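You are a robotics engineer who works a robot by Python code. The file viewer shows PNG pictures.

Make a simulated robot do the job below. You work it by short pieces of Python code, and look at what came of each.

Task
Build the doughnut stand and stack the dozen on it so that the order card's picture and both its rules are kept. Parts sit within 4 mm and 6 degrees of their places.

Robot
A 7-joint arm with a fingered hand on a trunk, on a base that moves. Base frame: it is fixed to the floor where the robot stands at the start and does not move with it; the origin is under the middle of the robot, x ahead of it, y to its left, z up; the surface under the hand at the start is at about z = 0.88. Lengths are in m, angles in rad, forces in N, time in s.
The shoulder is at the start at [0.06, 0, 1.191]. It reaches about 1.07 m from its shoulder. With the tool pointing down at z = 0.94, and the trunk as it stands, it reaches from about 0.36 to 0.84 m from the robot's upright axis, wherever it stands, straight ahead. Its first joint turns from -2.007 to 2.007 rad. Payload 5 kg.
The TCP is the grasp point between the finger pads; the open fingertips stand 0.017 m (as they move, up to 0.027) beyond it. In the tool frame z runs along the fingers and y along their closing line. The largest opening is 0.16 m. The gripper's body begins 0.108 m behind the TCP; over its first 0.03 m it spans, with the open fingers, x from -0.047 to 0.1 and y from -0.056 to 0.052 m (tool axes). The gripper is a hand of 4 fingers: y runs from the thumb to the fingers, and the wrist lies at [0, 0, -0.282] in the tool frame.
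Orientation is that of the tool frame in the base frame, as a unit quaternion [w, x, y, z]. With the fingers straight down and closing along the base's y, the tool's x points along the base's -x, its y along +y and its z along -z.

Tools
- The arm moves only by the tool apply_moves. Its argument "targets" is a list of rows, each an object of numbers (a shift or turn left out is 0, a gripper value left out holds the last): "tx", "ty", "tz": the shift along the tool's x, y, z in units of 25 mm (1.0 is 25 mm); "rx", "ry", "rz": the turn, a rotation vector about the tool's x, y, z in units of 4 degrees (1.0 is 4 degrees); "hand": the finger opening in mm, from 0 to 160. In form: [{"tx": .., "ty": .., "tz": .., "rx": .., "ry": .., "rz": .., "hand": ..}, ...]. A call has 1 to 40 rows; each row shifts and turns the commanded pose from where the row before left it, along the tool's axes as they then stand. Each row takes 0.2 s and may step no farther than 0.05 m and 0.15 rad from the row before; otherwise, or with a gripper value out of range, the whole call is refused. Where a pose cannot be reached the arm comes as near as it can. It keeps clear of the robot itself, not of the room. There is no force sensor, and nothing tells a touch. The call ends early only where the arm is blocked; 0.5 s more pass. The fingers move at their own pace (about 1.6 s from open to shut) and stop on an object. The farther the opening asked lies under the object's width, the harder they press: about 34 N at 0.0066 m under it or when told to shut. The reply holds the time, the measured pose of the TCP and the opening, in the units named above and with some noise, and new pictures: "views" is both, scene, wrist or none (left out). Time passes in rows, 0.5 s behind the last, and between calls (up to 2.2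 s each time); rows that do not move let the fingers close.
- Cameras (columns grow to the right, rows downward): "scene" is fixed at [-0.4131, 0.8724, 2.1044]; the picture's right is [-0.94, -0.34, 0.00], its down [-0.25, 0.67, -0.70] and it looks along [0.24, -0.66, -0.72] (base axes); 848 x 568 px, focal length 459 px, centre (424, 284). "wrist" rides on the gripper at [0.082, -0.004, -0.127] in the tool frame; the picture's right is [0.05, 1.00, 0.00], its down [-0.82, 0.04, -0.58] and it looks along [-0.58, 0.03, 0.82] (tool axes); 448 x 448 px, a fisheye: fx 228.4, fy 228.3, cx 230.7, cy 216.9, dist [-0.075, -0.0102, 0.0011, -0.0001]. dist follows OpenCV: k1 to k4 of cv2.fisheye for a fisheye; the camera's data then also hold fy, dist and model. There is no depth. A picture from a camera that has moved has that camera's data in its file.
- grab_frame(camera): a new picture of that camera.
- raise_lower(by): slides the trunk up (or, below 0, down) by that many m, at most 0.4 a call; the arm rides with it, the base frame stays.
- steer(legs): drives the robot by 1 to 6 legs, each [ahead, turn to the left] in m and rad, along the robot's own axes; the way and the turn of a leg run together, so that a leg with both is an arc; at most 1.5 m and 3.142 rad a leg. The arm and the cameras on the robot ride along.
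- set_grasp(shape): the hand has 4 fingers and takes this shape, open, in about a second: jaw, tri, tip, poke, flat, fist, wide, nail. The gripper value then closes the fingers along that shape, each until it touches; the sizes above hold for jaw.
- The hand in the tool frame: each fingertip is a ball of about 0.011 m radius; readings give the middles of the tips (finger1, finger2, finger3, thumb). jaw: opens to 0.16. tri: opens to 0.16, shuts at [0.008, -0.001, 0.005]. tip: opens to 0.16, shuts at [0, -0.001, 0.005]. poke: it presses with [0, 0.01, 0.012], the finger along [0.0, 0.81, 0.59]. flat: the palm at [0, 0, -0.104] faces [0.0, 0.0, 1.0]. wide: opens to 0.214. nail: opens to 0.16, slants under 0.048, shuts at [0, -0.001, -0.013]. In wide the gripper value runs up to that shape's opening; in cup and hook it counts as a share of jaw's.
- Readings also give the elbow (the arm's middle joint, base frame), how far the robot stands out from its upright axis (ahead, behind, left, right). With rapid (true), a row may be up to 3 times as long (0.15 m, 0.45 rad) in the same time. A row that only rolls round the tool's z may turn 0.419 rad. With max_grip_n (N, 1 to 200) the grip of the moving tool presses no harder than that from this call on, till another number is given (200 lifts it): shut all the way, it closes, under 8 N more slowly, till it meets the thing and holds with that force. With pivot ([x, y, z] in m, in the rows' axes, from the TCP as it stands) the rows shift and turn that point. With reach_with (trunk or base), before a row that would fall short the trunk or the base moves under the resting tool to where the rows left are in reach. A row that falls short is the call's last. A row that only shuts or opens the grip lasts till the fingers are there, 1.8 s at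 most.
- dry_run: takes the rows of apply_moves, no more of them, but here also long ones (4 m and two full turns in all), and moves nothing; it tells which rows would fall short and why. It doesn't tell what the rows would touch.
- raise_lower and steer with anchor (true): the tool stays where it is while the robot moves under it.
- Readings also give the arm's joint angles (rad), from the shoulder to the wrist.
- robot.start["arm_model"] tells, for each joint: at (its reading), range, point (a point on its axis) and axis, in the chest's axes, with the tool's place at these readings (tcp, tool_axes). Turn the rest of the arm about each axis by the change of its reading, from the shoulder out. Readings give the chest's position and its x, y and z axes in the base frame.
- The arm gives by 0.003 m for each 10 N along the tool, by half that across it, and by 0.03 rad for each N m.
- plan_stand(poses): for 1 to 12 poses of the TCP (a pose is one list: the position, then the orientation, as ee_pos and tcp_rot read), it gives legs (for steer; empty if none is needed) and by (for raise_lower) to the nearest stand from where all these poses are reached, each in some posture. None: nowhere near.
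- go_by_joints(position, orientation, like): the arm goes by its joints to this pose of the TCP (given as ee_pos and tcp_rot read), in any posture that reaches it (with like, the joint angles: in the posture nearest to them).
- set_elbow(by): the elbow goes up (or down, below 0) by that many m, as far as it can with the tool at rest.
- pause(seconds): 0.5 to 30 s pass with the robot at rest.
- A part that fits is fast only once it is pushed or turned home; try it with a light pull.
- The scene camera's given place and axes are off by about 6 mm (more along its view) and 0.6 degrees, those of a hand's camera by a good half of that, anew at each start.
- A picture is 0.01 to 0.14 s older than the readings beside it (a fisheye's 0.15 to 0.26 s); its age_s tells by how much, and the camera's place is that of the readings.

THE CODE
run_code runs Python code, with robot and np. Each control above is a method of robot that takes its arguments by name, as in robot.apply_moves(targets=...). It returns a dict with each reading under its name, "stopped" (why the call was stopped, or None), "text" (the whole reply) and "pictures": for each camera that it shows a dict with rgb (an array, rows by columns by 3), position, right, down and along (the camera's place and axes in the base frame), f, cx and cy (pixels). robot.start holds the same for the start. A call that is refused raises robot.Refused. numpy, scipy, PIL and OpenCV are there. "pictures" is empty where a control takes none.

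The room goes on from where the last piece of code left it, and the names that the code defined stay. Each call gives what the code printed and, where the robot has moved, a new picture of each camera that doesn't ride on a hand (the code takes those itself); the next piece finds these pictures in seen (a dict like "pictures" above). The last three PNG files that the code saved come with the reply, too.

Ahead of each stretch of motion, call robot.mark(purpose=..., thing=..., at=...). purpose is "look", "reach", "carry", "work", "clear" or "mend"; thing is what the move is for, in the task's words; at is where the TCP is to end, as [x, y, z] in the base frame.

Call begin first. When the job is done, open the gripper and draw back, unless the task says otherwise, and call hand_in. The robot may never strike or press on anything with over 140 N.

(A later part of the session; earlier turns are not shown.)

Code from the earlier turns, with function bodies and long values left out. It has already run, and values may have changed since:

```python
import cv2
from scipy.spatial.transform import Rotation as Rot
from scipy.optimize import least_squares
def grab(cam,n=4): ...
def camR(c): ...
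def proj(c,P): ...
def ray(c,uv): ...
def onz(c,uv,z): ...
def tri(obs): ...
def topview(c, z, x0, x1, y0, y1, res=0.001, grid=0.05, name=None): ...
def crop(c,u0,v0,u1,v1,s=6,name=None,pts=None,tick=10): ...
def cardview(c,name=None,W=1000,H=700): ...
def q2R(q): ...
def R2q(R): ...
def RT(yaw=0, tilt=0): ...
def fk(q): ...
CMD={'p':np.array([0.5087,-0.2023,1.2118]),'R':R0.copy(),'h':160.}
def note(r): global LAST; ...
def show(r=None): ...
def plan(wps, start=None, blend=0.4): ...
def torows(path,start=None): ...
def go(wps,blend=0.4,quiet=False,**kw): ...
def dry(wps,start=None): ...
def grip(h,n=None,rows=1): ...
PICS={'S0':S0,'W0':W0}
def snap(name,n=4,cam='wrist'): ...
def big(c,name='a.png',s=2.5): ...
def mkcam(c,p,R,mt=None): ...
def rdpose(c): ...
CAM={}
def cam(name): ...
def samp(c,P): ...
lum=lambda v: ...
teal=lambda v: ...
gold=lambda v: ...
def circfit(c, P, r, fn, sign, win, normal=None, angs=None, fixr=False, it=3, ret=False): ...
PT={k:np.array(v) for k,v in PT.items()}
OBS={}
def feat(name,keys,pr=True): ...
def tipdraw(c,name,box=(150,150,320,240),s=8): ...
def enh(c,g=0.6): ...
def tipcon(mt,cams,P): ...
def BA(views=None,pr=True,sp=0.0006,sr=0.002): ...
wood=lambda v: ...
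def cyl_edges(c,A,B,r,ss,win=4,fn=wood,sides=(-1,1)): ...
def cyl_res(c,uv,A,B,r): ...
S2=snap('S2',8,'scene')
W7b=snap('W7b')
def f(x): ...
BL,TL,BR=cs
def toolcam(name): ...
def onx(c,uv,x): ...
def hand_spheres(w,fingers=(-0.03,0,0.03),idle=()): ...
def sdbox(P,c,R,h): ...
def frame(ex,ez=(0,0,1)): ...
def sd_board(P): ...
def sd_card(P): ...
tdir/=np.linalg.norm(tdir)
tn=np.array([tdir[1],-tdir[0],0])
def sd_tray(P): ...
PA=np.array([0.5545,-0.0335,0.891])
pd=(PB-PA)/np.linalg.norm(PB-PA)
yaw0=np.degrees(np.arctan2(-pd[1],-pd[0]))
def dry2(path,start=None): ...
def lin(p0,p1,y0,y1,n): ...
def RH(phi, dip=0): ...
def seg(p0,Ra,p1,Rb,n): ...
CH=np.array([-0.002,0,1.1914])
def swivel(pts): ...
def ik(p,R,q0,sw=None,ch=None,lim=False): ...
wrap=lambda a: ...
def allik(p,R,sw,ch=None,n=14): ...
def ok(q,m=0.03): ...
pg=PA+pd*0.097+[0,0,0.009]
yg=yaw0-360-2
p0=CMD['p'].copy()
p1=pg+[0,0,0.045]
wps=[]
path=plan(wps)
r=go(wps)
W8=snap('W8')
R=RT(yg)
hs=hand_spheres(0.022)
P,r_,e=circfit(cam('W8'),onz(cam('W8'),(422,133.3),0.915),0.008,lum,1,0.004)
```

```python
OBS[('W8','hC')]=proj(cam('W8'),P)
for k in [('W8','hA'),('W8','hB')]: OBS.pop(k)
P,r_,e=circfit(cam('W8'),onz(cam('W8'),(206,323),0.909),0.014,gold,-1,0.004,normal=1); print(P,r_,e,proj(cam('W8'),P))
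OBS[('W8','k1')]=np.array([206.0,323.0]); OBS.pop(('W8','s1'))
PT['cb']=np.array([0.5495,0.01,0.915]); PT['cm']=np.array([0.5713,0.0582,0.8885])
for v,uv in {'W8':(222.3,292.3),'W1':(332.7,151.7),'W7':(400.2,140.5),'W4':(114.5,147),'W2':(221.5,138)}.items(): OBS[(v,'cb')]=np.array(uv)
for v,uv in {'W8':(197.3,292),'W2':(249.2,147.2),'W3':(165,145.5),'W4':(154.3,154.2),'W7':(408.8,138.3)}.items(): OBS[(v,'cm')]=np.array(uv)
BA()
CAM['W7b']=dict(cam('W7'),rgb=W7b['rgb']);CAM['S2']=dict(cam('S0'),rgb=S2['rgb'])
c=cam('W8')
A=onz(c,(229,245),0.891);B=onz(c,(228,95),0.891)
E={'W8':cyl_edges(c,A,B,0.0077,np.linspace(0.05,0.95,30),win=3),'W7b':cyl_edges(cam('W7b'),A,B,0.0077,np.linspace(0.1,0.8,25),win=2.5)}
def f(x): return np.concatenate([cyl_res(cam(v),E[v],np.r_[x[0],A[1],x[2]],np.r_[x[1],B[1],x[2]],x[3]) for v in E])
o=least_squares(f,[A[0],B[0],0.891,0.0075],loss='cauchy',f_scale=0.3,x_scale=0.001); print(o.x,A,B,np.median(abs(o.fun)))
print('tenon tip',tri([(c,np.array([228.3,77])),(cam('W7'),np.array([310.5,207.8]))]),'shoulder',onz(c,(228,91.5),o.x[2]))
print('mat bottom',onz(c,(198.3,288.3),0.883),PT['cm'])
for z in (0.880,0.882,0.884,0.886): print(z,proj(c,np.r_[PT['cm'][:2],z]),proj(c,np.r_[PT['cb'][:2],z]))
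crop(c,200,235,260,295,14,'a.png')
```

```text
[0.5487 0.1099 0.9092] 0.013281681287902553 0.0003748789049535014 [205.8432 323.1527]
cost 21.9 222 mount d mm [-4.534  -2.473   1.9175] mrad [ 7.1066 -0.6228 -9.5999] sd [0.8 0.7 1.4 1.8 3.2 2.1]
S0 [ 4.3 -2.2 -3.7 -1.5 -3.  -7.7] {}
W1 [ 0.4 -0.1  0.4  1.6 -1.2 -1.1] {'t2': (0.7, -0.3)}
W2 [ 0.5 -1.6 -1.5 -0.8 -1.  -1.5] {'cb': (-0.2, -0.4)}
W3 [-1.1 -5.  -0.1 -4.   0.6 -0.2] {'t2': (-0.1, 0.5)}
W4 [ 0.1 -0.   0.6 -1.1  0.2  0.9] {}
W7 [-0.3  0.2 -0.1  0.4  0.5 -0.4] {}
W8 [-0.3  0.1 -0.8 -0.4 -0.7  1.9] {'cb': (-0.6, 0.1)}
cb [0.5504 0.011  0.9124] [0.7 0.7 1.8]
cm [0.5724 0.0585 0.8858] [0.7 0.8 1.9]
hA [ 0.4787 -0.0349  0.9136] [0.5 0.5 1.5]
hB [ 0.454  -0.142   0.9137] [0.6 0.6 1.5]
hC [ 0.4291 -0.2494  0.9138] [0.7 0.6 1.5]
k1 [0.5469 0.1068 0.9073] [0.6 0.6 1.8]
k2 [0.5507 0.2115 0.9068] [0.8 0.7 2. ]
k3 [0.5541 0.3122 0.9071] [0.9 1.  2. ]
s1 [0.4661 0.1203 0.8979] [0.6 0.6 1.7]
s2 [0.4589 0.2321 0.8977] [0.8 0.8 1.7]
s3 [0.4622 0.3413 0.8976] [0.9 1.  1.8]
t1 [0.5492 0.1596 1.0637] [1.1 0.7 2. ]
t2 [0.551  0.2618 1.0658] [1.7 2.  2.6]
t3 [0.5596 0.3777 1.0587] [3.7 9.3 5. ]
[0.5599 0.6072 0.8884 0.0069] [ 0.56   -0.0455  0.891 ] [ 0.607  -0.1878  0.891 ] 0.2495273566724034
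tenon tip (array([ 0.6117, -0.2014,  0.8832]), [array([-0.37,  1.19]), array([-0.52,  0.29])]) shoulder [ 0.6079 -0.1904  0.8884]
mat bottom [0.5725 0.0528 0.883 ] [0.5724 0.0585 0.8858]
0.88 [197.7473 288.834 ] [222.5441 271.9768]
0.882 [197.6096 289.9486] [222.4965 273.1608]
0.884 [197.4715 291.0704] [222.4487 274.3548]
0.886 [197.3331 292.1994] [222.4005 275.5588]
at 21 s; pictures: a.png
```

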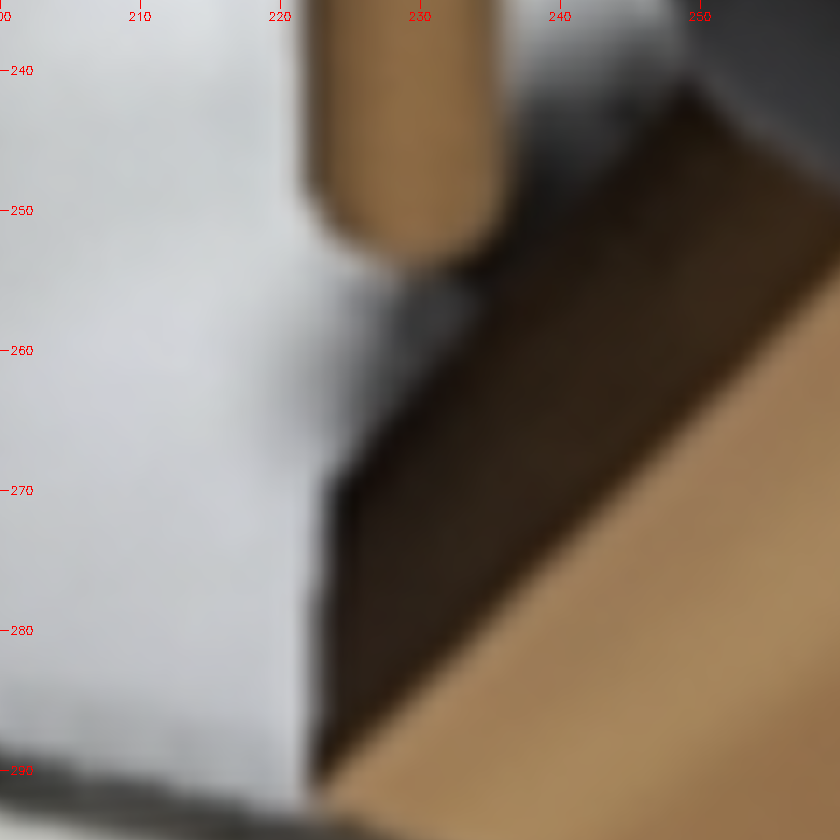

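```python
ZT=0.8798
c=cam('W8')
BL2,e=tri([(c,np.array([185.3,166.3])),(cam('W7'),np.array([350.3,192.5]))]); print(BL2,e)
q1=onz(c,(232.3,60),BL2[2]); q2=onz(cam('W7'),(301,213.5),BL2[2]); print(q1,q2)
ce=q1-BL2; ce/=np.linalg.norm(ce); cu=TL-BL; cu-=ce*(cu@ce); cu/=np.linalg.norm(cu); cn=np.cross(ce,cu)
bcen=PT['hB'].copy(); bdir=PT['hA']-PT['hC']; bdir[2]=0; bdir/=np.linalg.norm(bdir); bn=np.array([bdir[1],-bdir[0],0])
print('half width',(PT['cb']-bcen)@bn,(PT['cb']-bcen)@bdir,(onz(c,(260,253),0.9135)-bcen)@bn,(onz(c,(405,69.5),0.9135)-bcen)@bn)
def sd_board(P): return sdbox(P,np.r_[bcen[:2],0.8965],frame(bdir),np.array([0.17,0.0598,0.017]))
def sd_tray(P): return sdbox(P,np.array([0.602,-0.096,0.889])+tdir*0.215+tn*0.16,frame(tdir),np.array([0.215,0.16,0.0095]))
A=onz(c,(229,245),0.8873);B=onz(c,(228,95),0.8873)
def f(x): return cyl_res(c,E['W8'],np.r_[x[0],A[1],0.8873],np.r_[x[1],B[1],0.8873],x[2])
o=least_squares(f,[A[0],B[0],0.0075],loss='cauchy',f_scale=0.3,x_scale=0.001); A[0],B[0]=o.x[:2]; print(A,B,o.x[2])
pd=(B-A)/np.linalg.norm(B-A); PA=onz(c,(229.3,254),0.8873+0.007); PA=A+pd*((PA-A)@pd); print('bottom',PA,'len',(onz(c,(228.3,77),0.8873+0.003)-PA)@pd)
yaw0=np.degrees(np.arctan2(-pd[1],-pd[0])); print(yaw0)
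best=[]
for w in (0.019,0.021):
 for dy in (-0.001,0,0.001):
  for dyaw in (0,-1.5,-3):
   for s in np.arange(0.085,0.108,0.003):
    R=RT(yaw0+dyaw); p=PA+pd*s-R@np.array([0,-0.001+dy,0.0095]); hs=hand_spheres(w); P=p+hs[:,:3]@R.T
    cl=[float((f_(P)-hs[:,3]).min()*1000) for f_ in (sd_board,sd_card,sd_tray)]
    tp=P[[0,18,36,54]]; cp=(np.abs((tp-PA)@np.array([-pd[1],pd[0],0]))-0.011-0.0075).min()*1000
    best.append((round(min(cl+[cp-1.5]),1),w,dy,dyaw,round(s,3),np.round(cl+[cp],1).tolist()))
for b in sorted(best,reverse=True)[:8]: print(b)
```

```text
[ 0.6234 -0.1151  0.8813] [array([ 0.5 , -0.91]), array([0.46, 0.01])]
[ 0.6137 -0.2185  0.8813] [ 0.6153 -0.2208  0.8813]
half width 0.05937412156200354 0.17077735635548857 0.061045373562090194 0.05841628922753867
[ 0.5589 -0.0423  0.8873] [ 0.6071 -0.1875  0.8873] 0.006850174011750374
bottom [ 0.5568 -0.0359  0.8873] len 0.17532481873090394
108.34528506244168
(0.8, 0.021, 0.001, 0, np.float64(0.094), [0.8, 1.4, 5.6, 3.0])
(0.6, 0.019, 0, -1.5, np.float64(0.094), [0.6, 1.0, 7.0, 2.2])
(np.float64(0.5), 0.019, 0.001, 0, np.float64(0.094), [1.3, 1.7, 5.9, 2.0])
(0.5, 0.019, 0, 0, np.float64(0.094), [0.5, 2.2, 6.3, 3.0])
(0.4, 0.019, -0.001, 0, np.float64(0.097), [1.2, 0.4, 9.2, 2.0])
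(0.3, 0.021, 0.001, -1.5, np.float64(0.094), [0.9, 0.3, 6.4, 2.2])
(0.2, 0.021, -0.001, 0, np.float64(0.097), [0.7, 0.2, 8.9, 3.0])
(-0.0, 0.021, 0, 0, np.float64(0.094), [-0.0, 1.9, 6.0, 4.0])
at 21 s; pictures: none, as the robot has not moved
```

```python
R=RT(yaw0-0.7); pg=PA+pd*0.0945-R@np.array([0,-0.0005,0.0095]); pg[2]=0.8975
off=CMD['p']-c['tcp'][0]; print(pg,off)
pgc=pg+np.r_[off[:2]*0.6,0]
r=go([{'p':pgc+[0,0,0.025],'R':R,'h':20.5,'v':0.05},{'p':pgc,'v':0.03},{'t':0.4}])
W9=snap('W9'); big(W9); tipdraw(enh(cam('W9')),'b.png',(160,100,320,290),6)
```

```text
[ 0.5861 -0.1257  0.8975] [0.0007 0.0012 0.0013]
t 23.5 stopped None pos [ 0.5874 -0.1248  0.899 ] err mm [0.9 0.2 1.5] rot mrad [ 2.  -4.  -1.4] w 0.0212
  q [-0.052, 0.703, -0.363, 1.822, 0.175, 0.792, 2.096] elbow [0.3388, 0.0007, 1.4597] chest [-0.0023, 0.0, 1.1912]
  tips [[0.0301, 0.0209, 0.0064], [0.0001, 0.0215, 0.0059], [-0.0298, 0.0205, 0.006], [0.0003, -0.0225, 0.0046]]
at 24 s; pictures: scene, a.png, b.png
```

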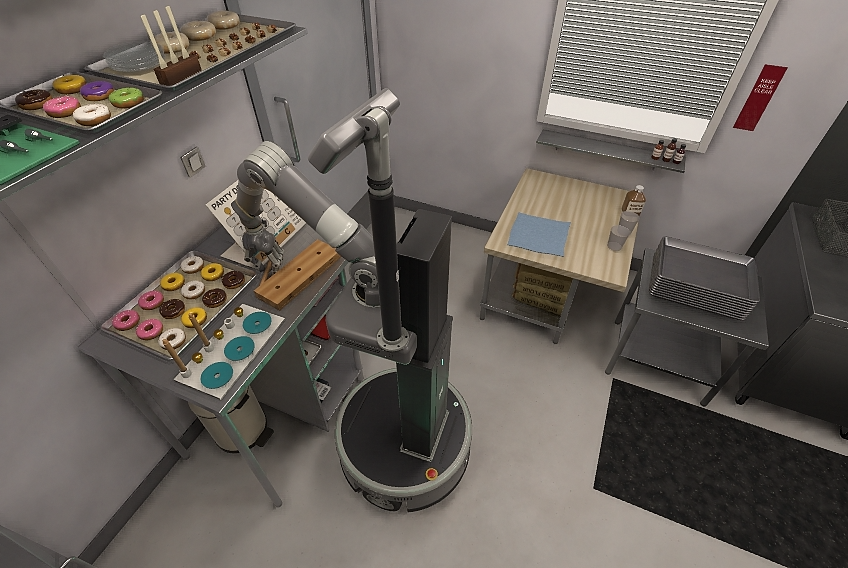

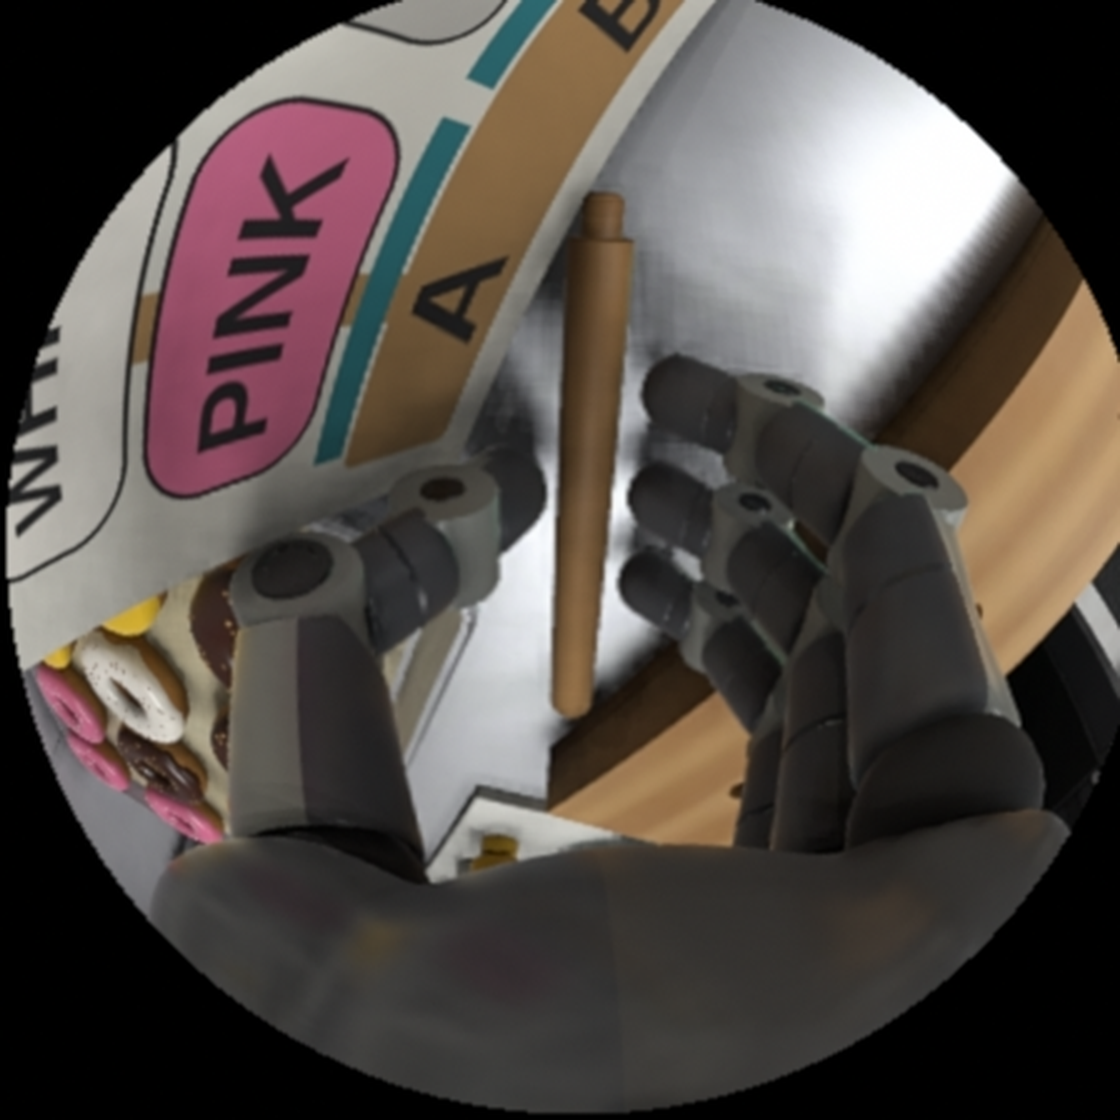

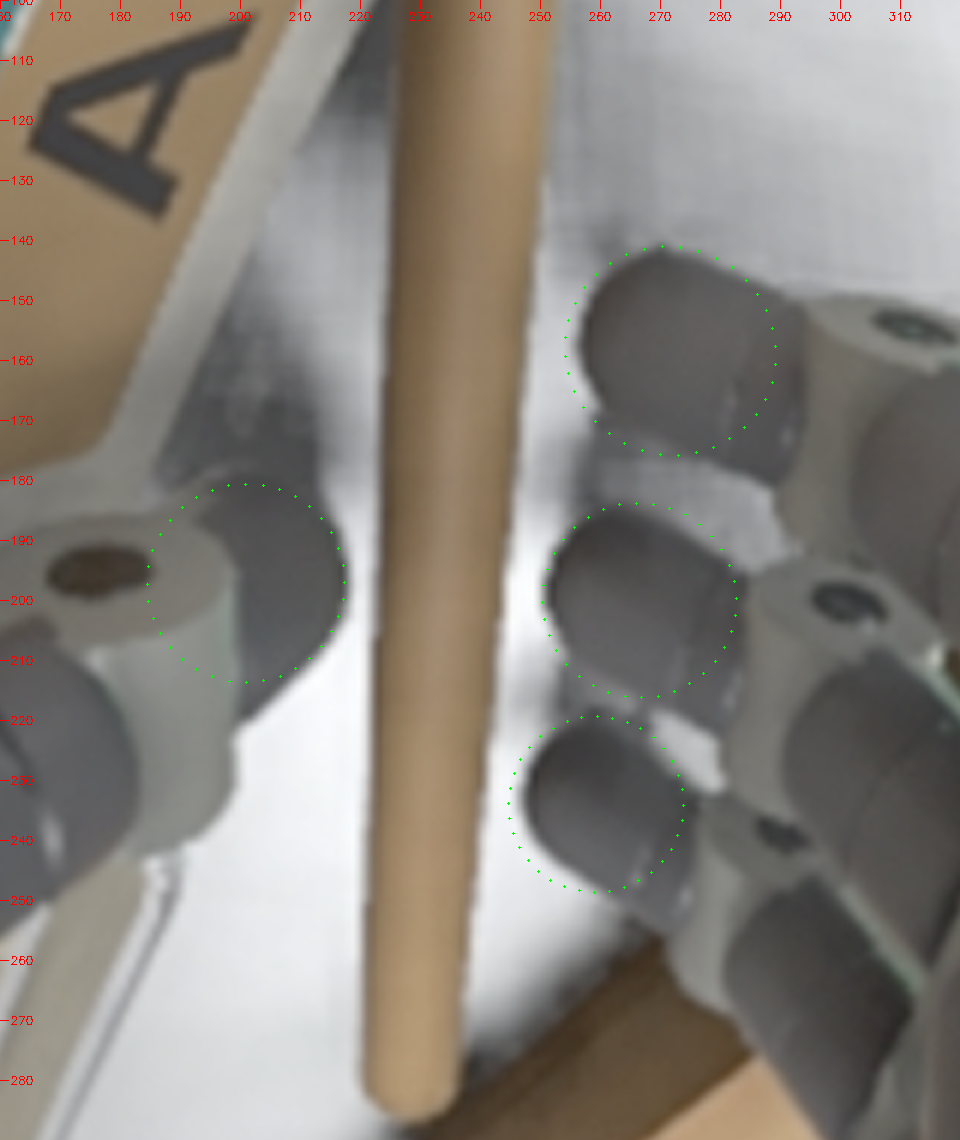

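```python
r=go([{'p':CMD['p']+[0,0,-0.003],'t':0.2},{'t':0.2}],blend=0.2)
W10=snap('W10')
for n in ('W9','W10'):
    c=cam(n); P,r_,e=circfit(c,onz(c,(296,317),0.9137),0.008,lum,1,0.004); 
    print(n,PICS[n]['position'])
a=cv2.cvtColor(W9['rgb'],cv2.COLOR_RGB2GRAY);b=cv2.cvtColor(W10['rgb'],cv2.COLOR_RGB2GRAY)
pts=np.array([[139,186],[131,184],[173,140],[190,105],[221,322],[190,318],[228,96],[241,78],[176,195],[302,200]],np.float32)
p2,st,er=cv2.calcOpticalFlowPyrLK(a,b,pts,None,winSize=(15,15),maxLevel=1); print(p2-pts)
c9=cam('W9'); c2=dict(c9,position=c9['position']+[0,0,-0.001]); print(proj(c2,onz(c9,pts.astype(float),0.895))-pts)
```

```text
t 24.2 stopped None pos [ 0.5874 -0.1248  0.8988] err mm [0.9 0.2 4.3] rot mrad [ 2.  -4.  -1.4] w 0.0212
  q [-0.051, 0.705, -0.363, 1.82, 0.175, 0.792, 2.096] elbow [0.3388, 0.0007, 1.4597] chest [-0.0006, -0.0004, 1.1904]
  tips [[0.0301, 0.0209, 0.0064], [0.0001, 0.0215, 0.0059], [-0.0298, 0.0205, 0.006], [0.0003, -0.0225, 0.0046]]
W9 [ 0.615  -0.2017  1.0259]
W10 [ 0.615  -0.2017  1.0257]
[[ 0.0381 -0.0326]
 [-0.0213  0.0048]
 [ 1.489   0.8798]
 [ 0.2831 -0.1251]
 [-0.0374  0.2701]
 [ 0.0437  0.0618]
 [ 0.1862 -0.3721]
 [ 0.5696 -0.571 ]
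 [ 0.2375  0.0799]
 [-0.0303  0.008 ]]
[[-0.497   0.6891]
 [-0.5299  0.6747]
 [-0.4058  0.4578]
 [-0.3206  0.2027]
 [-0.0278  0.6919]
 [-0.0892  0.6901]
 [-0.0401  0.1229]
 [ 0.061  -0.0182]
 [-0.3174  0.7496]
 [ 0.3602  0.7612]]
at 24 s; pictures: scene
```

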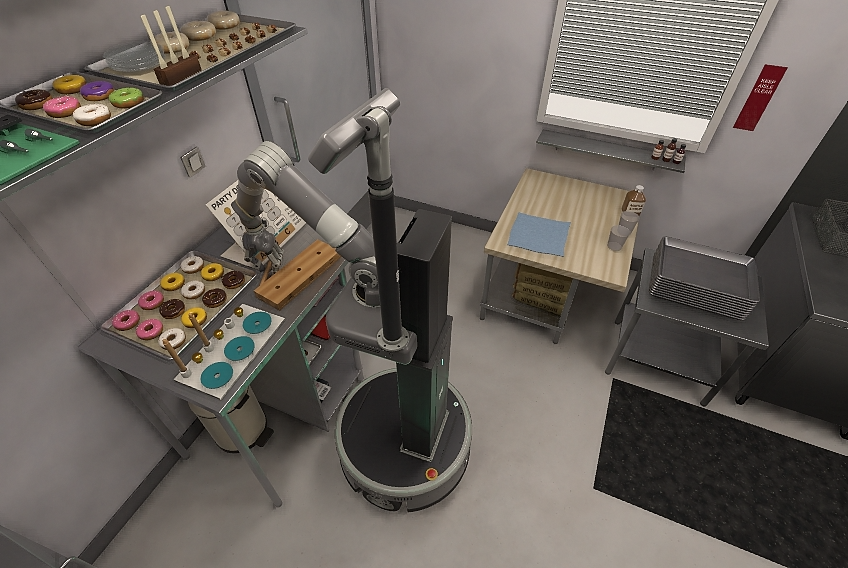

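```python
r=go([{'p':[CMD['p'][0],CMD['p'][1],0.8985],'t':0.2}],blend=0.0001,quiet=True)
r=grip(0,n=7,rows=3)
W11=snap('W11'); tipdraw(enh(cam('W11')),'b.png',(160,70,320,290),5)
```

```text
t 26.0 stopped None pos [ 0.5876 -0.1247  0.899 ] err mm [1.1 0.3 0.5] rot mrad [ 2. -4.  3.] w 0.0109
  q [-0.052, 0.703, -0.365, 1.822, 0.175, 0.794, 2.096] elbow [0.3376, 0.0022, 1.4611] chest [-0.0005, 0.0002, 1.1897]
  tips [[0.0304, 0.0149, 0.0066], [0.0003, 0.0153, 0.006], [-0.0302, 0.0144, 0.0066], [-0.0002, -0.0195, 0.0042]]
at 26 s; pictures: scene, b.png
```

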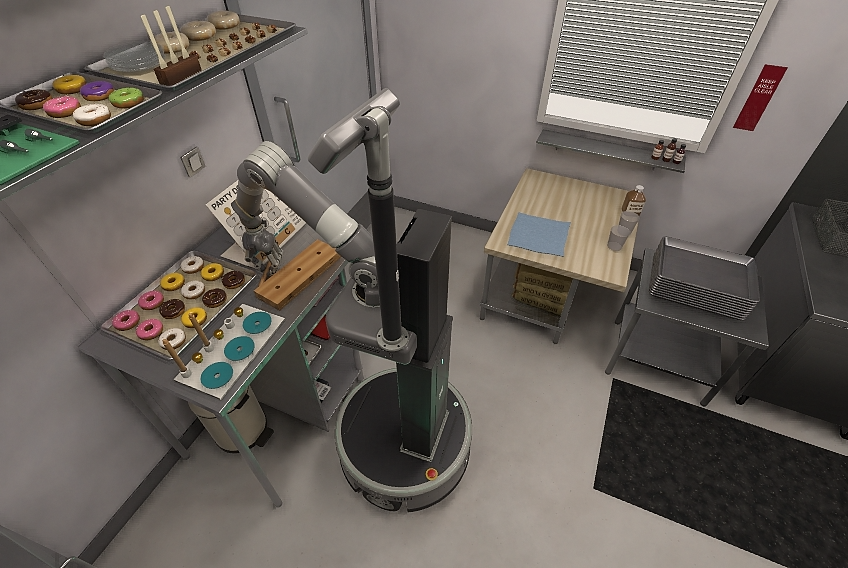

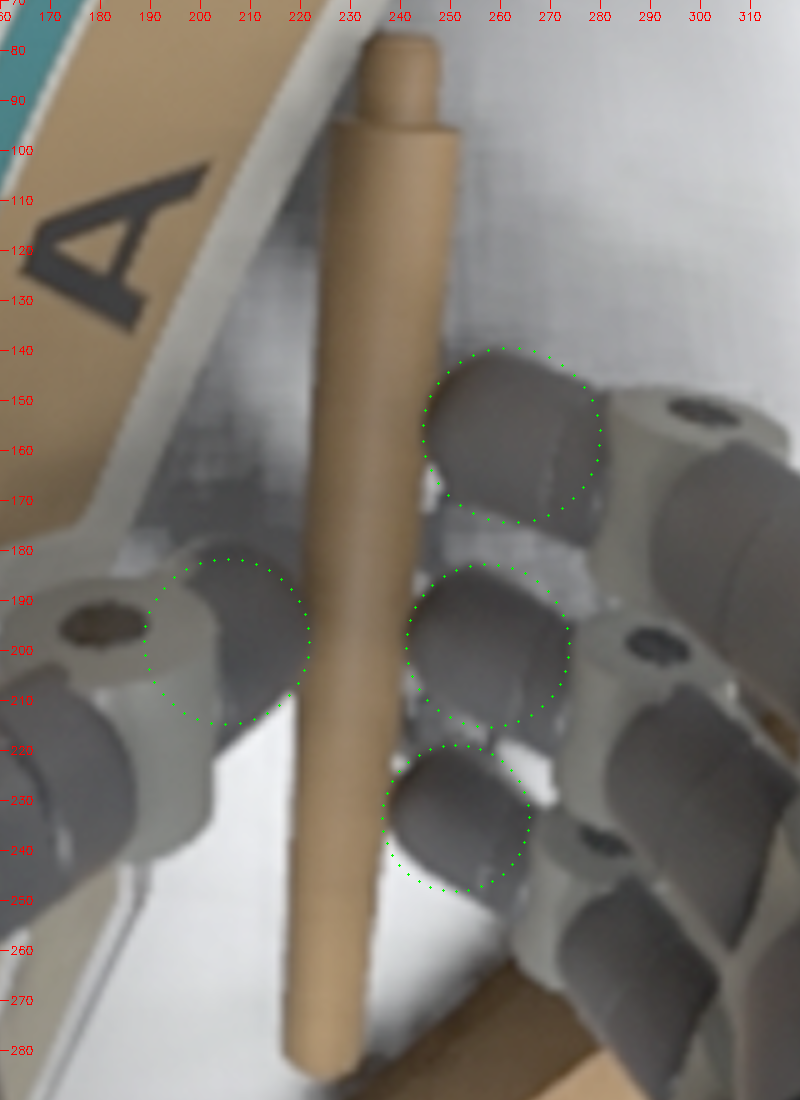

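```python
r=go([{'p':CMD['p']+[0,0,0.03],'v':0.035},{'t':0.4}],blend=0.2)
W12=snap('W12'); tipdraw(enh(cam('W12')),'b.png',(160,70,320,290),5)
```

```text
t 27.8 stopped None pos [ 0.5859 -0.1246  0.9283] err mm [-0.6  0.4 -0.2] rot mrad [ 3.2 -2.4  3. ] w 0.0107
  q [-0.073, 0.653, -0.391, 1.82, 0.134, 0.857, 2.096] elbow [0.3238, 0.006, 1.4748] chest [-0.0005, 0.0001, 1.1897]
  tips [[0.0304, 0.0149, 0.0066], [0.0003, 0.0142, 0.0055], [-0.0302, 0.0144, 0.0066], [0.0008, -0.0177, 0.0039]]
at 28 s; pictures: scene, b.png
```

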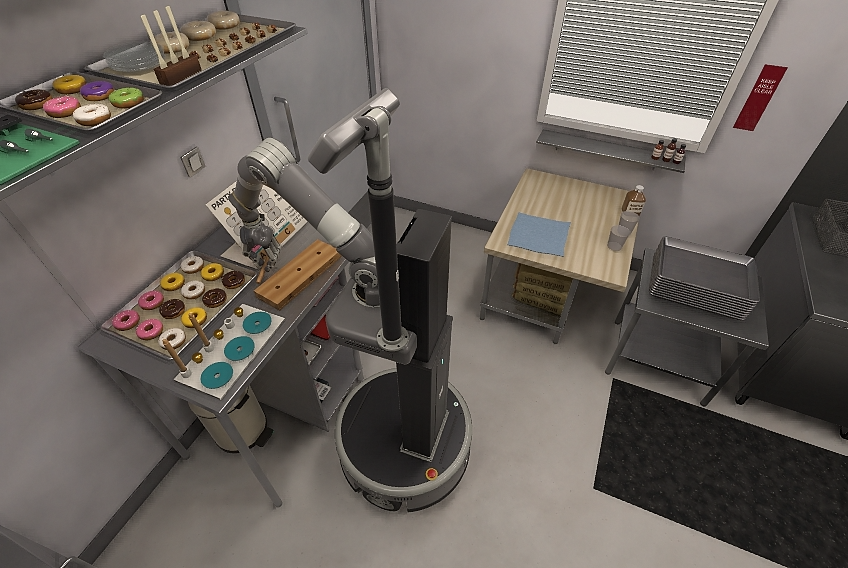

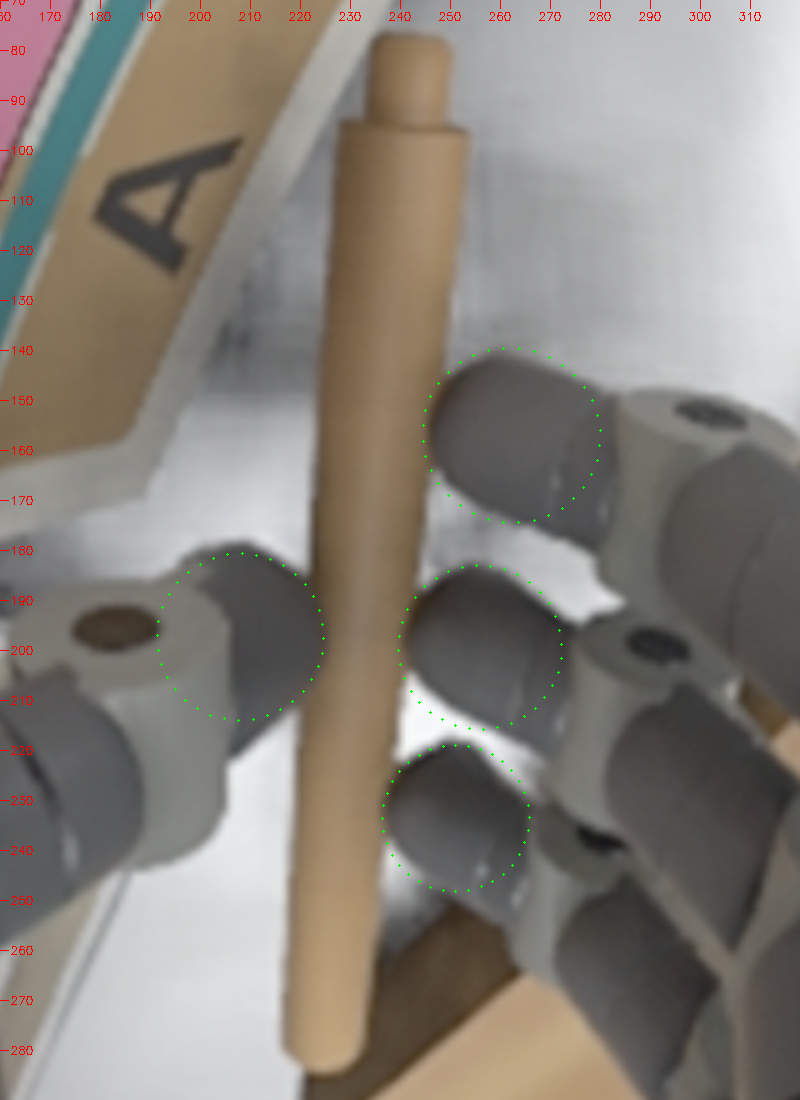

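```python
r=robot.pause(seconds=3); note(r); show(r)
W13=snap('W13'); tipdraw(enh(cam('W13')),'b.png',(160,70,320,290),5)
def flow(A,B,pts,w=11):
    a=cv2.cvtColor(A['rgb'],cv2.COLOR_RGB2GRAY);b=cv2.cvtColor(B['rgb'],cv2.COLOR_RGB2GRAY); pts=np.array(pts,np.float32)
    p2,st,er=cv2.calcOpticalFlowPyrLK(a,b,pts,None,winSize=(w,w),maxLevel=1); return p2-pts
print(flow(W12,W13,[(253,96),(249,78),(225,282),(183,195),(292,199)]))
```

```text
t 30.8 stopped None pos [ 0.5859 -0.1246  0.9283] err mm [-0.6  0.4 -0.2] rot mrad [ 3.2 -2.4  3. ] w 0.0
  q [-0.073, 0.653, -0.391, 1.82, 0.134, 0.857, 2.096] elbow [0.3238, 0.006, 1.4748] chest [-0.0005, 0.0001, 1.1897]
  tips [[0.03, 0.0054, 0.006], [-0.0002, 0.0084, 0.0071], [-0.0298, 0.005, 0.0066], [0.0, -0.0111, 0.0047]]
[[ 39.3485  55.3915]
 [ 13.4614  -1.6067]
 [ 10.0094 -23.192 ]
 [ 13.1972   0.1504]
 [-11.0915  -0.7009]]
at 33 s; pictures: scene, b.png
```

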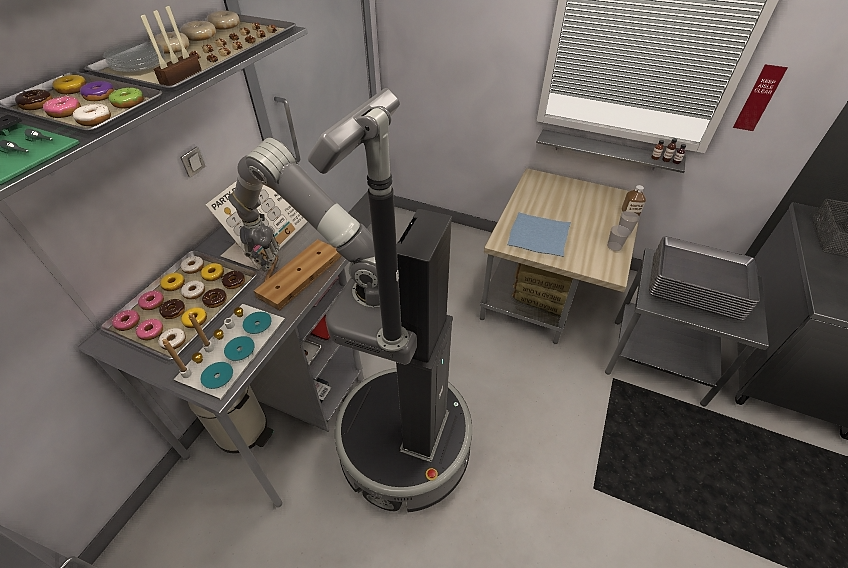

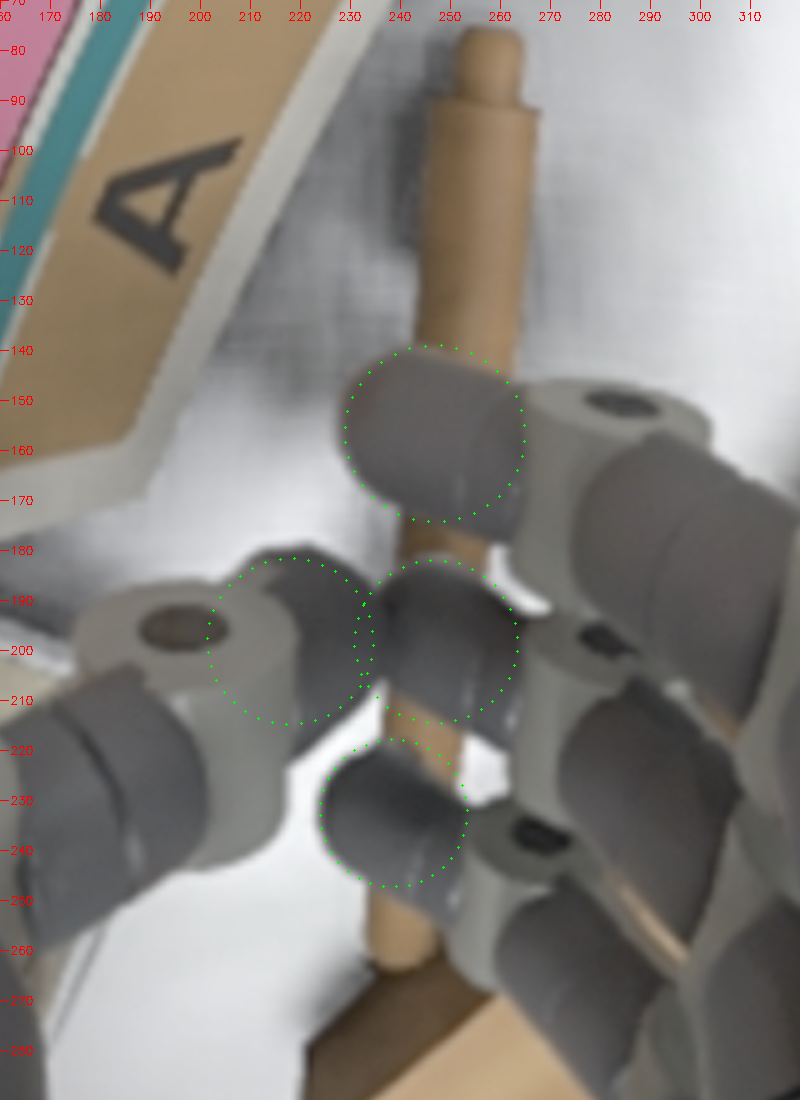

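```python
W14=snap('W14'); big(W14)
c=cam('W14'); crop(c,210,60,300,290,5,'b.png')
S3=snap('S3',8,'scene'); CAM['S3']=dict(cam('S0'),rgb=S3['rgb']); crop(S3,220,220,350,330,8,'c.png')
```

```text
at 40 s; pictures: a.png, b.png, c.png
```

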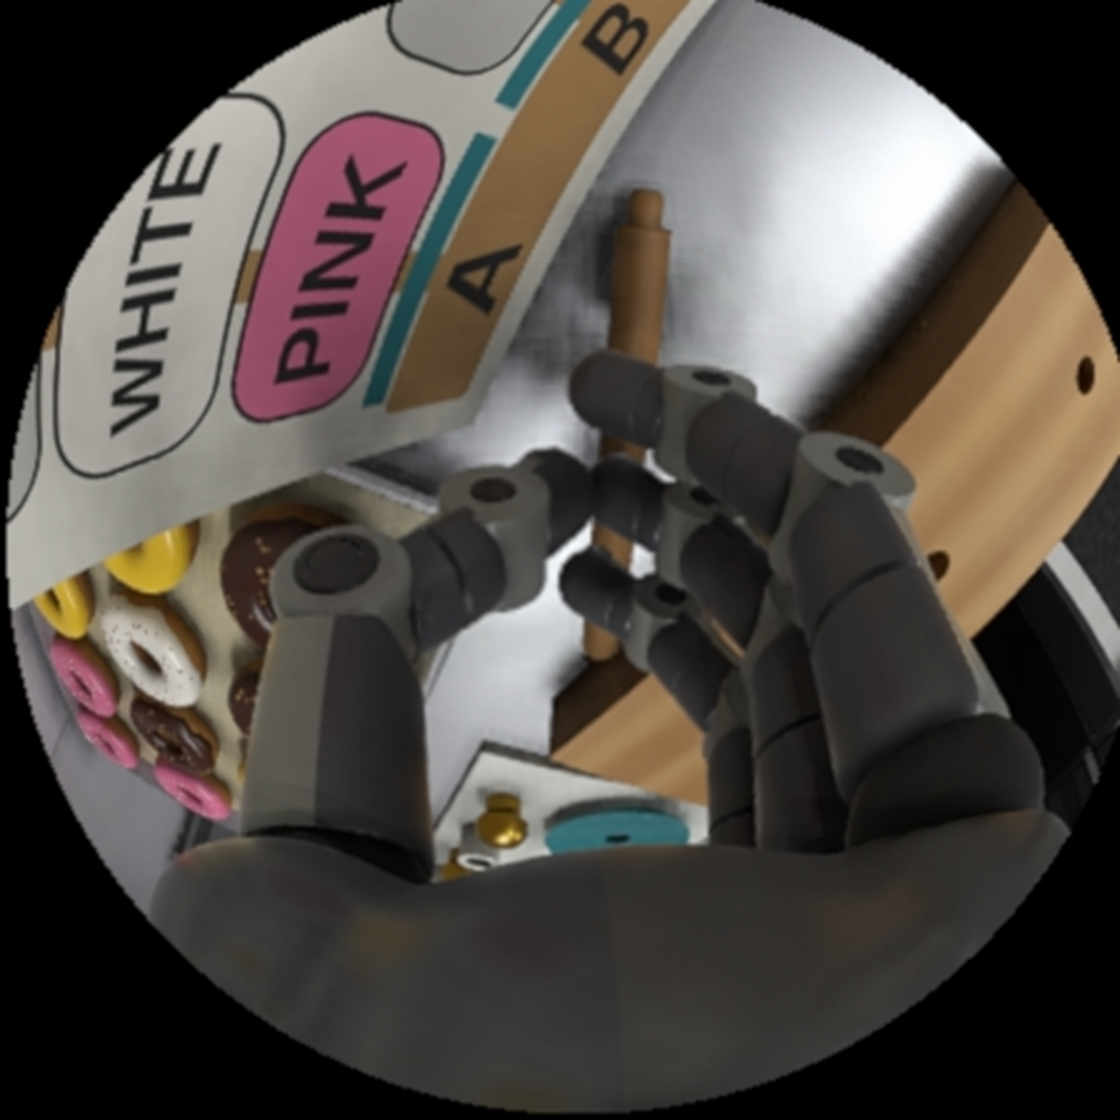

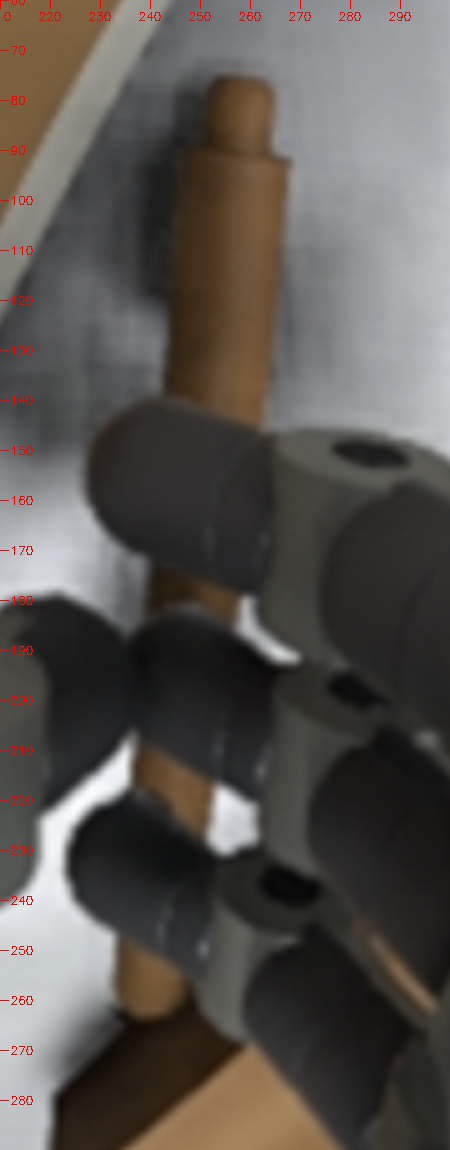

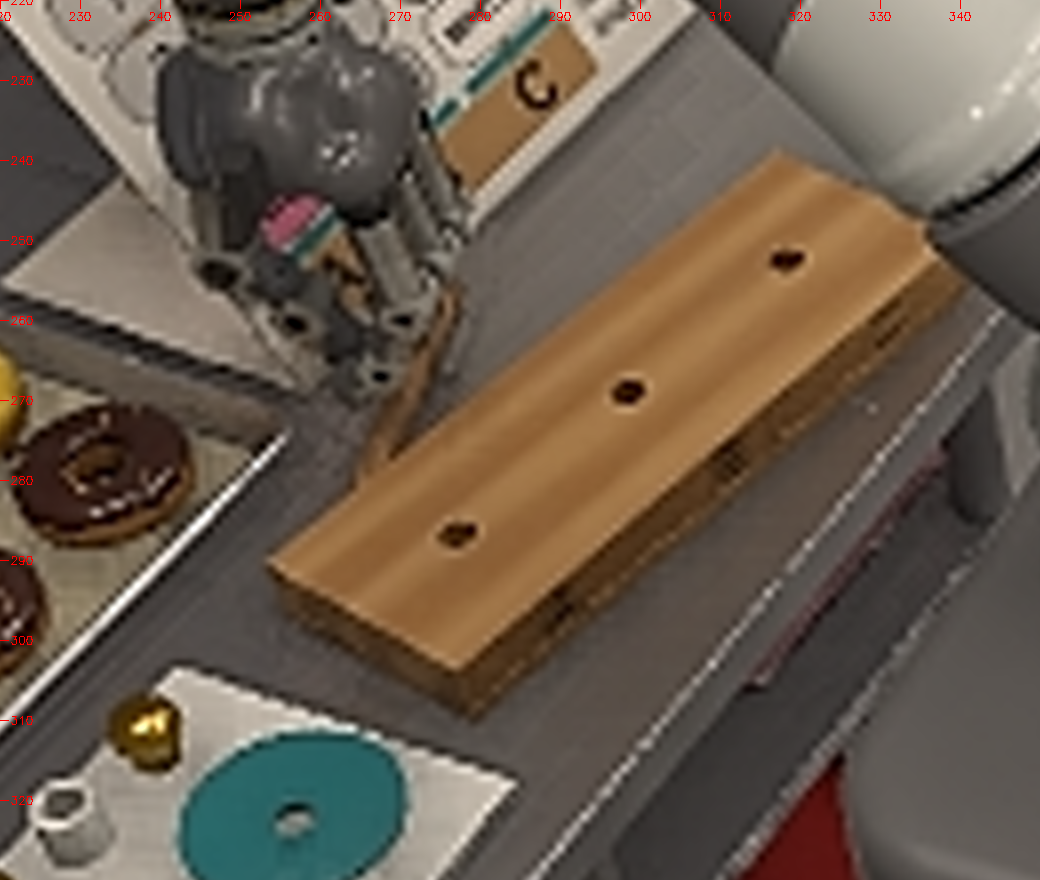

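```python
def localize(name,obs,sp=0.001,sr=0.003,pr=True):
    # obs: {key:uv}; refine the view's pose against known points
    c=PICS[name]; p,R=rdpose(c); ks=list(obs)
    def mk(x):
        d=mkcam(c,p+x[:3],Rot.from_rotvec(x[3:]).as_matrix()@R); d['tcp']=(p+x[:3],Rot.from_rotvec(x[3:]).as_matrix()@R); return d
    def f(x): return np.r_[((proj(mk(x),np.array([PT[k] for k in ks]))-np.array([obs[k] for k in ks]))/0.3).ravel(),x[:3]/sp,x[3:]/sr]
    o=least_squares(f,np.zeros(6),x_scale=0.001,loss='soft_l1',f_scale=2); CAM[name]=mk(o.x)
    if pr: print(name,'pose d',np.round(o.x*1e3,1),'res',np.round(o.fun[:-6]*0.3,1))
    return CAM[name]
c=cam('W14'); P,r_,e=circfit(c,PT['hC'],0.008,lum,1,0.005); print(P,r_,e)
c=localize('W14',{'hC':proj(c,P),'cb':(220.3,302.3),'cm':(193,301.3),'k1':(200.3,331)})
zp=0.8885
A=onz(c,(240.5,255),zp);B=onz(c,(256.3,95),zp)
Ee=cyl_edges(c,A,B,0.007,np.r_[np.linspace(0.01,0.04,3),np.linspace(0.27,0.33,4),np.linspace(0.75,0.98,14)],win=3)
o=least_squares(lambda x:cyl_res(c,Ee,np.r_[x[0],A[1],zp],np.r_[x[1],B[1],zp],x[2]),[A[0],B[0],0.007],loss='cauchy',f_scale=0.3,x_scale=0.001); A[0],B[0]=o.x[:2]; print(A,B,o.x[2])
pd=(B-A)/np.linalg.norm(B-A); PA=onz(c,(239.7,263.7),zp+0.0065); PA=A+pd*((PA-A)@pd); print('bottom',PA,'len',(onz(c,(258.2,75.2),zp+0.003)-PA)@pd)
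yaw0=np.degrees(np.arctan2(-pd[1],-pd[0])); print(yaw0, 'card corner',onz(c,(188.3,169.3),BL2[2]),BL2)
best=[]
for w in (0.018,0.020):
 for dy in (-0.001,0,0.001):
  for dyaw in (0,-1.5,-3):
   for s in np.arange(0.1,0.13,0.003):
    R=RT(yaw0+dyaw); p=PA+pd*s-R@np.array([0,-0.001+dy,0.0105]); hs=hand_spheres(w); P=p+hs[:,:3]@R.T
    cl=[float((f_(P)-hs[:,3]).min()*1000) for f_ in (sd_board,sd_card,sd_tray)]
    tp=P[[0,18,36,54]]; cp=(np.abs((tp-PA)@np.array([-pd[1],pd[0],0]))-0.011-0.007).min()*1000
    best.append((round(float(min(cl+[cp-1.0])),1),w,dy,dyaw,round(float(s),3),np.round(cl+[cp],1).tolist()))
for b in sorted(best,reverse=True)[:8]: print(b)
```

```text
[ 0.4284 -0.2487  0.9138] 0.007895681070836342 0.00010109249163855636
W14 pose d [ 1.1 -0.2 -0.4 -4.7  0.7  1.1] res [ 0.1 -0.  -0.7  0.7  0.1 -1.2  0.5 -0.1]
[ 0.5487 -0.0472  0.8885] [ 0.5968 -0.1923  0.8885] 0.0074952736740118275
bottom [ 0.5469 -0.0416  0.8885] len 0.17464254704916096
108.32972295948115 card corner [ 0.6239 -0.1148  0.8813] [ 0.6234 -0.1151  0.8813]
(1.1, 0.018, 0, 0, 0.112, [2.1, 1.1, 28.7, 3.0])
(1.0, 0.018, 0.001, 0, 0.109, [1.4, 1.4, 25.7, 2.0])
(1.0, 0.018, -0.001, 0, 0.112, [1.3, 1.9, 29.1, 2.0])
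(1.0, 0.018, -0.001, -1.5, 0.112, [1.4, 1.3, 29.9, 2.0])
(0.9, 0.02, 0.001, 0, 0.109, [0.9, 1.0, 25.5, 3.0])
(0.9, 0.02, -0.001, -1.5, 0.112, [0.9, 1.0, 29.6, 3.0])
(0.9, 0.018, -0.001, 0, 0.115, [2.8, 0.9, 31.7, 2.0])
(0.8, 0.02, 0, 0, 0.112, [1.6, 0.8, 28.4, 4.0])
at 40 s; pictures: none, as the robot has not moved
```

```python
sg=0.111
yg=yaw0-360-0.3
Rg=RT(yg); pg=PA+pd*sg-Rg@np.array([0,-0.0007,0.0105]); pg[2]=0.899
hC=PT['hC']
pu=np.r_[hC[:2],hC[2]+sg+0.018]-RT(-118,-90)@np.array([0,-0.001,0.011])
def upwps(p0):
    return [{'p':[p0[0]-0.02,p0[1]-0.005,0.975],'R':RT(yg+8,0),'v':0.1,'w':1.3},
     {'p':[0.52,-0.17,0.99],'R':RT(-200,0),'w':1.3},
     {'p':[0.49,-0.20,1.0],'R':RT(-155,-8),'w':1.3},
     {'p':[0.46,-0.235,1.02],'R':RT(-125,-35),'w':1.2},
     {'p':pu+[0,0,0.005],'R':RT(-118,-80),'w':1.1},
     {'p':pu,'R':RT(-118,-90),'w':0.7},{'t':0.4}]
st={'p':pg+[0,0,0.02],'R':Rg,'h':0.}
path=plan(upwps(st['p']),st); print(len(path))
q=np.array(LAST['joint angles'])
for p,R,h in path:
    q,e=ik(p,R,q); hs=hand_spheres(0.012); 
    ext=np.array([[-sg,0,0.011,0.007],[0.064,0,0.011,0.007],[0,0,-0.2,0.06],[0,0,-0.282,0.065]]); hs=np.r_[hs,ext]; P=p+hs[:,:3]@R.T
    print(np.round(q,2),[round(float((f_(P)-hs[:,3]).min()*1000)) for f_ in (sd_board,sd_card)],np.round(fk(q)[2][3]+CH,2))
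full=[(st['p'],st['R'],CMD['h'])]+[(p,R,CMD['h']) for p,R,h in path]
print(dry2(full))
```

```text
21
[-0.03  0.66 -0.39  1.82  0.13  0.85  2.04] [-2, 17] [ 0.33 -0.01  1.47]
[-0.03  0.63 -0.39  1.83  0.11  0.87  2.01] [6, 28] [ 0.32 -0.01  1.48]
[-0.03  0.59 -0.39  1.85  0.07  0.9   1.97] [25, 44] [ 0.3  -0.01  1.49]
[-0.01  0.54 -0.38  1.87  0.03  0.91  1.88] [40, 54] [ 0.29 -0.01  1.5 ]
[ 0.03  0.5  -0.34  1.9  -0.01  0.91  1.7 ] [48, 60] [ 0.28 -0.02  1.51]
[ 0.09  0.46 -0.29  1.93 -0.06  0.9   1.46] [53, 65] [ 0.26 -0.03  1.52]
[ 0.16  0.42 -0.23  1.97 -0.08  0.88  1.21] [57, 73] [ 0.25 -0.04  1.53]
[ 0.24  0.38 -0.17  2.02 -0.08  0.83  0.95] [57, 82] [ 0.23 -0.05  1.54]
[ 0.35  0.35 -0.11  2.06 -0.05  0.78  0.65] [55, 94] [ 0.22 -0.06  1.54]
[ 0.49  0.32 -0.03  2.09  0.04  0.76  0.29] [52, 111] [ 0.2  -0.08  1.55]
[ 0.68  0.32  0.07  2.11  0.2   0.79 -0.16] [44, 132] [ 0.18 -0.1   1.55]
[ 0.88  0.35  0.15  2.08  0.32  0.93 -0.6 ] [35, 151] [ 0.17 -0.13  1.54]
[ 1.05  0.43  0.21  2.03  0.34  1.11 -0.95] [26, 166] [ 0.16 -0.17  1.53]
[ 1.19  0.54  0.26  1.96  0.32  1.32 -1.19] [18, 175] [ 0.15 -0.21  1.5 ]
[ 1.31  0.67  0.31  1.88  0.27  1.53 -1.35] [14, 182] [ 0.14 -0.26  1.47]
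[ 1.4   0.81  0.38  1.8   0.19  1.73 -1.48] [13, 187] [ 0.12 -0.3   1.43]
[ 1.46  0.94  0.43  1.73  0.12  1.88 -1.57] [13, 184] [ 0.11 -0.33  1.39]
[ 1.49  1.03  0.46  1.69  0.08  1.96 -1.61] [12, 180] [ 0.1  -0.35  1.36]
[ 1.5   1.06  0.47  1.68  0.07  1.98 -1.62] [11, 178] [ 0.1  -0.35  1.35]
[ 1.5   1.06  0.47  1.68  0.07  1.98 -1.62] [11, 178] [ 0.1  -0.35  1.35]
[ 1.5   1.06  0.47  1.68  0.07  1.98 -1.62] [11, 178] [ 0.1  -0.35  1.35]
every row is in reach
fingertips at the last pose, as now bent (base frame): [[0.43, -0.256, 1.073], [0.437, -0.256, 1.043], [0.43, -0.256, 1.013], [0.418, -0.251, 1.043]]
at 42 s; pictures: scene
```

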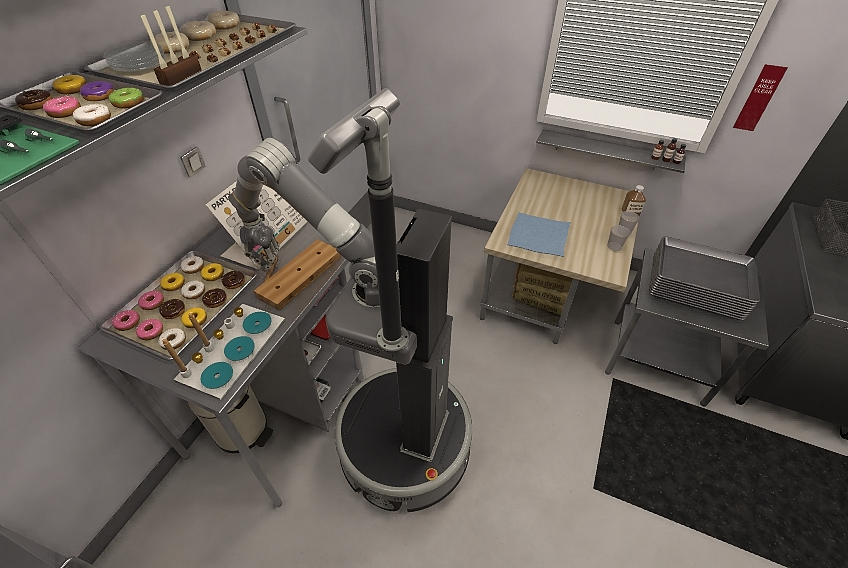

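```python
pgc=pg+np.array([-0.0005,0,0])
r=go([{'p':pgc+[0,0,0.026],'R':Rg,'h':19.5,'v':0.04,'t':0.4},{'p':pgc+[0,0,-0.0007],'v':0.03},{'t':0.4}])
W15=snap('W15',2); tipdraw(enh(cam('W15')),'b.png',(160,70,320,310),5); big(W15)
```

```text
t 46.7 stopped None pos [ 0.5818 -0.1469  0.8975] err mm [ 1.2  0.2 -0.8] rot mrad [ 4.9 -3.5  0.7] w 0.0192
  q [-0.016, 0.705, -0.37, 1.82, 0.18, 0.798, 2.04] elbow [0.3388, -0.0086, 1.4622] chest [-0.0006, 0.0002, 1.1897]
  tips [[0.0305, 0.0198, 0.0061], [0.0001, 0.0193, 0.0054], [-0.0298, 0.0204, 0.006], [-0.0004, -0.0223, 0.0044]]
at 47 s; pictures: scene, b.png, a.png
```

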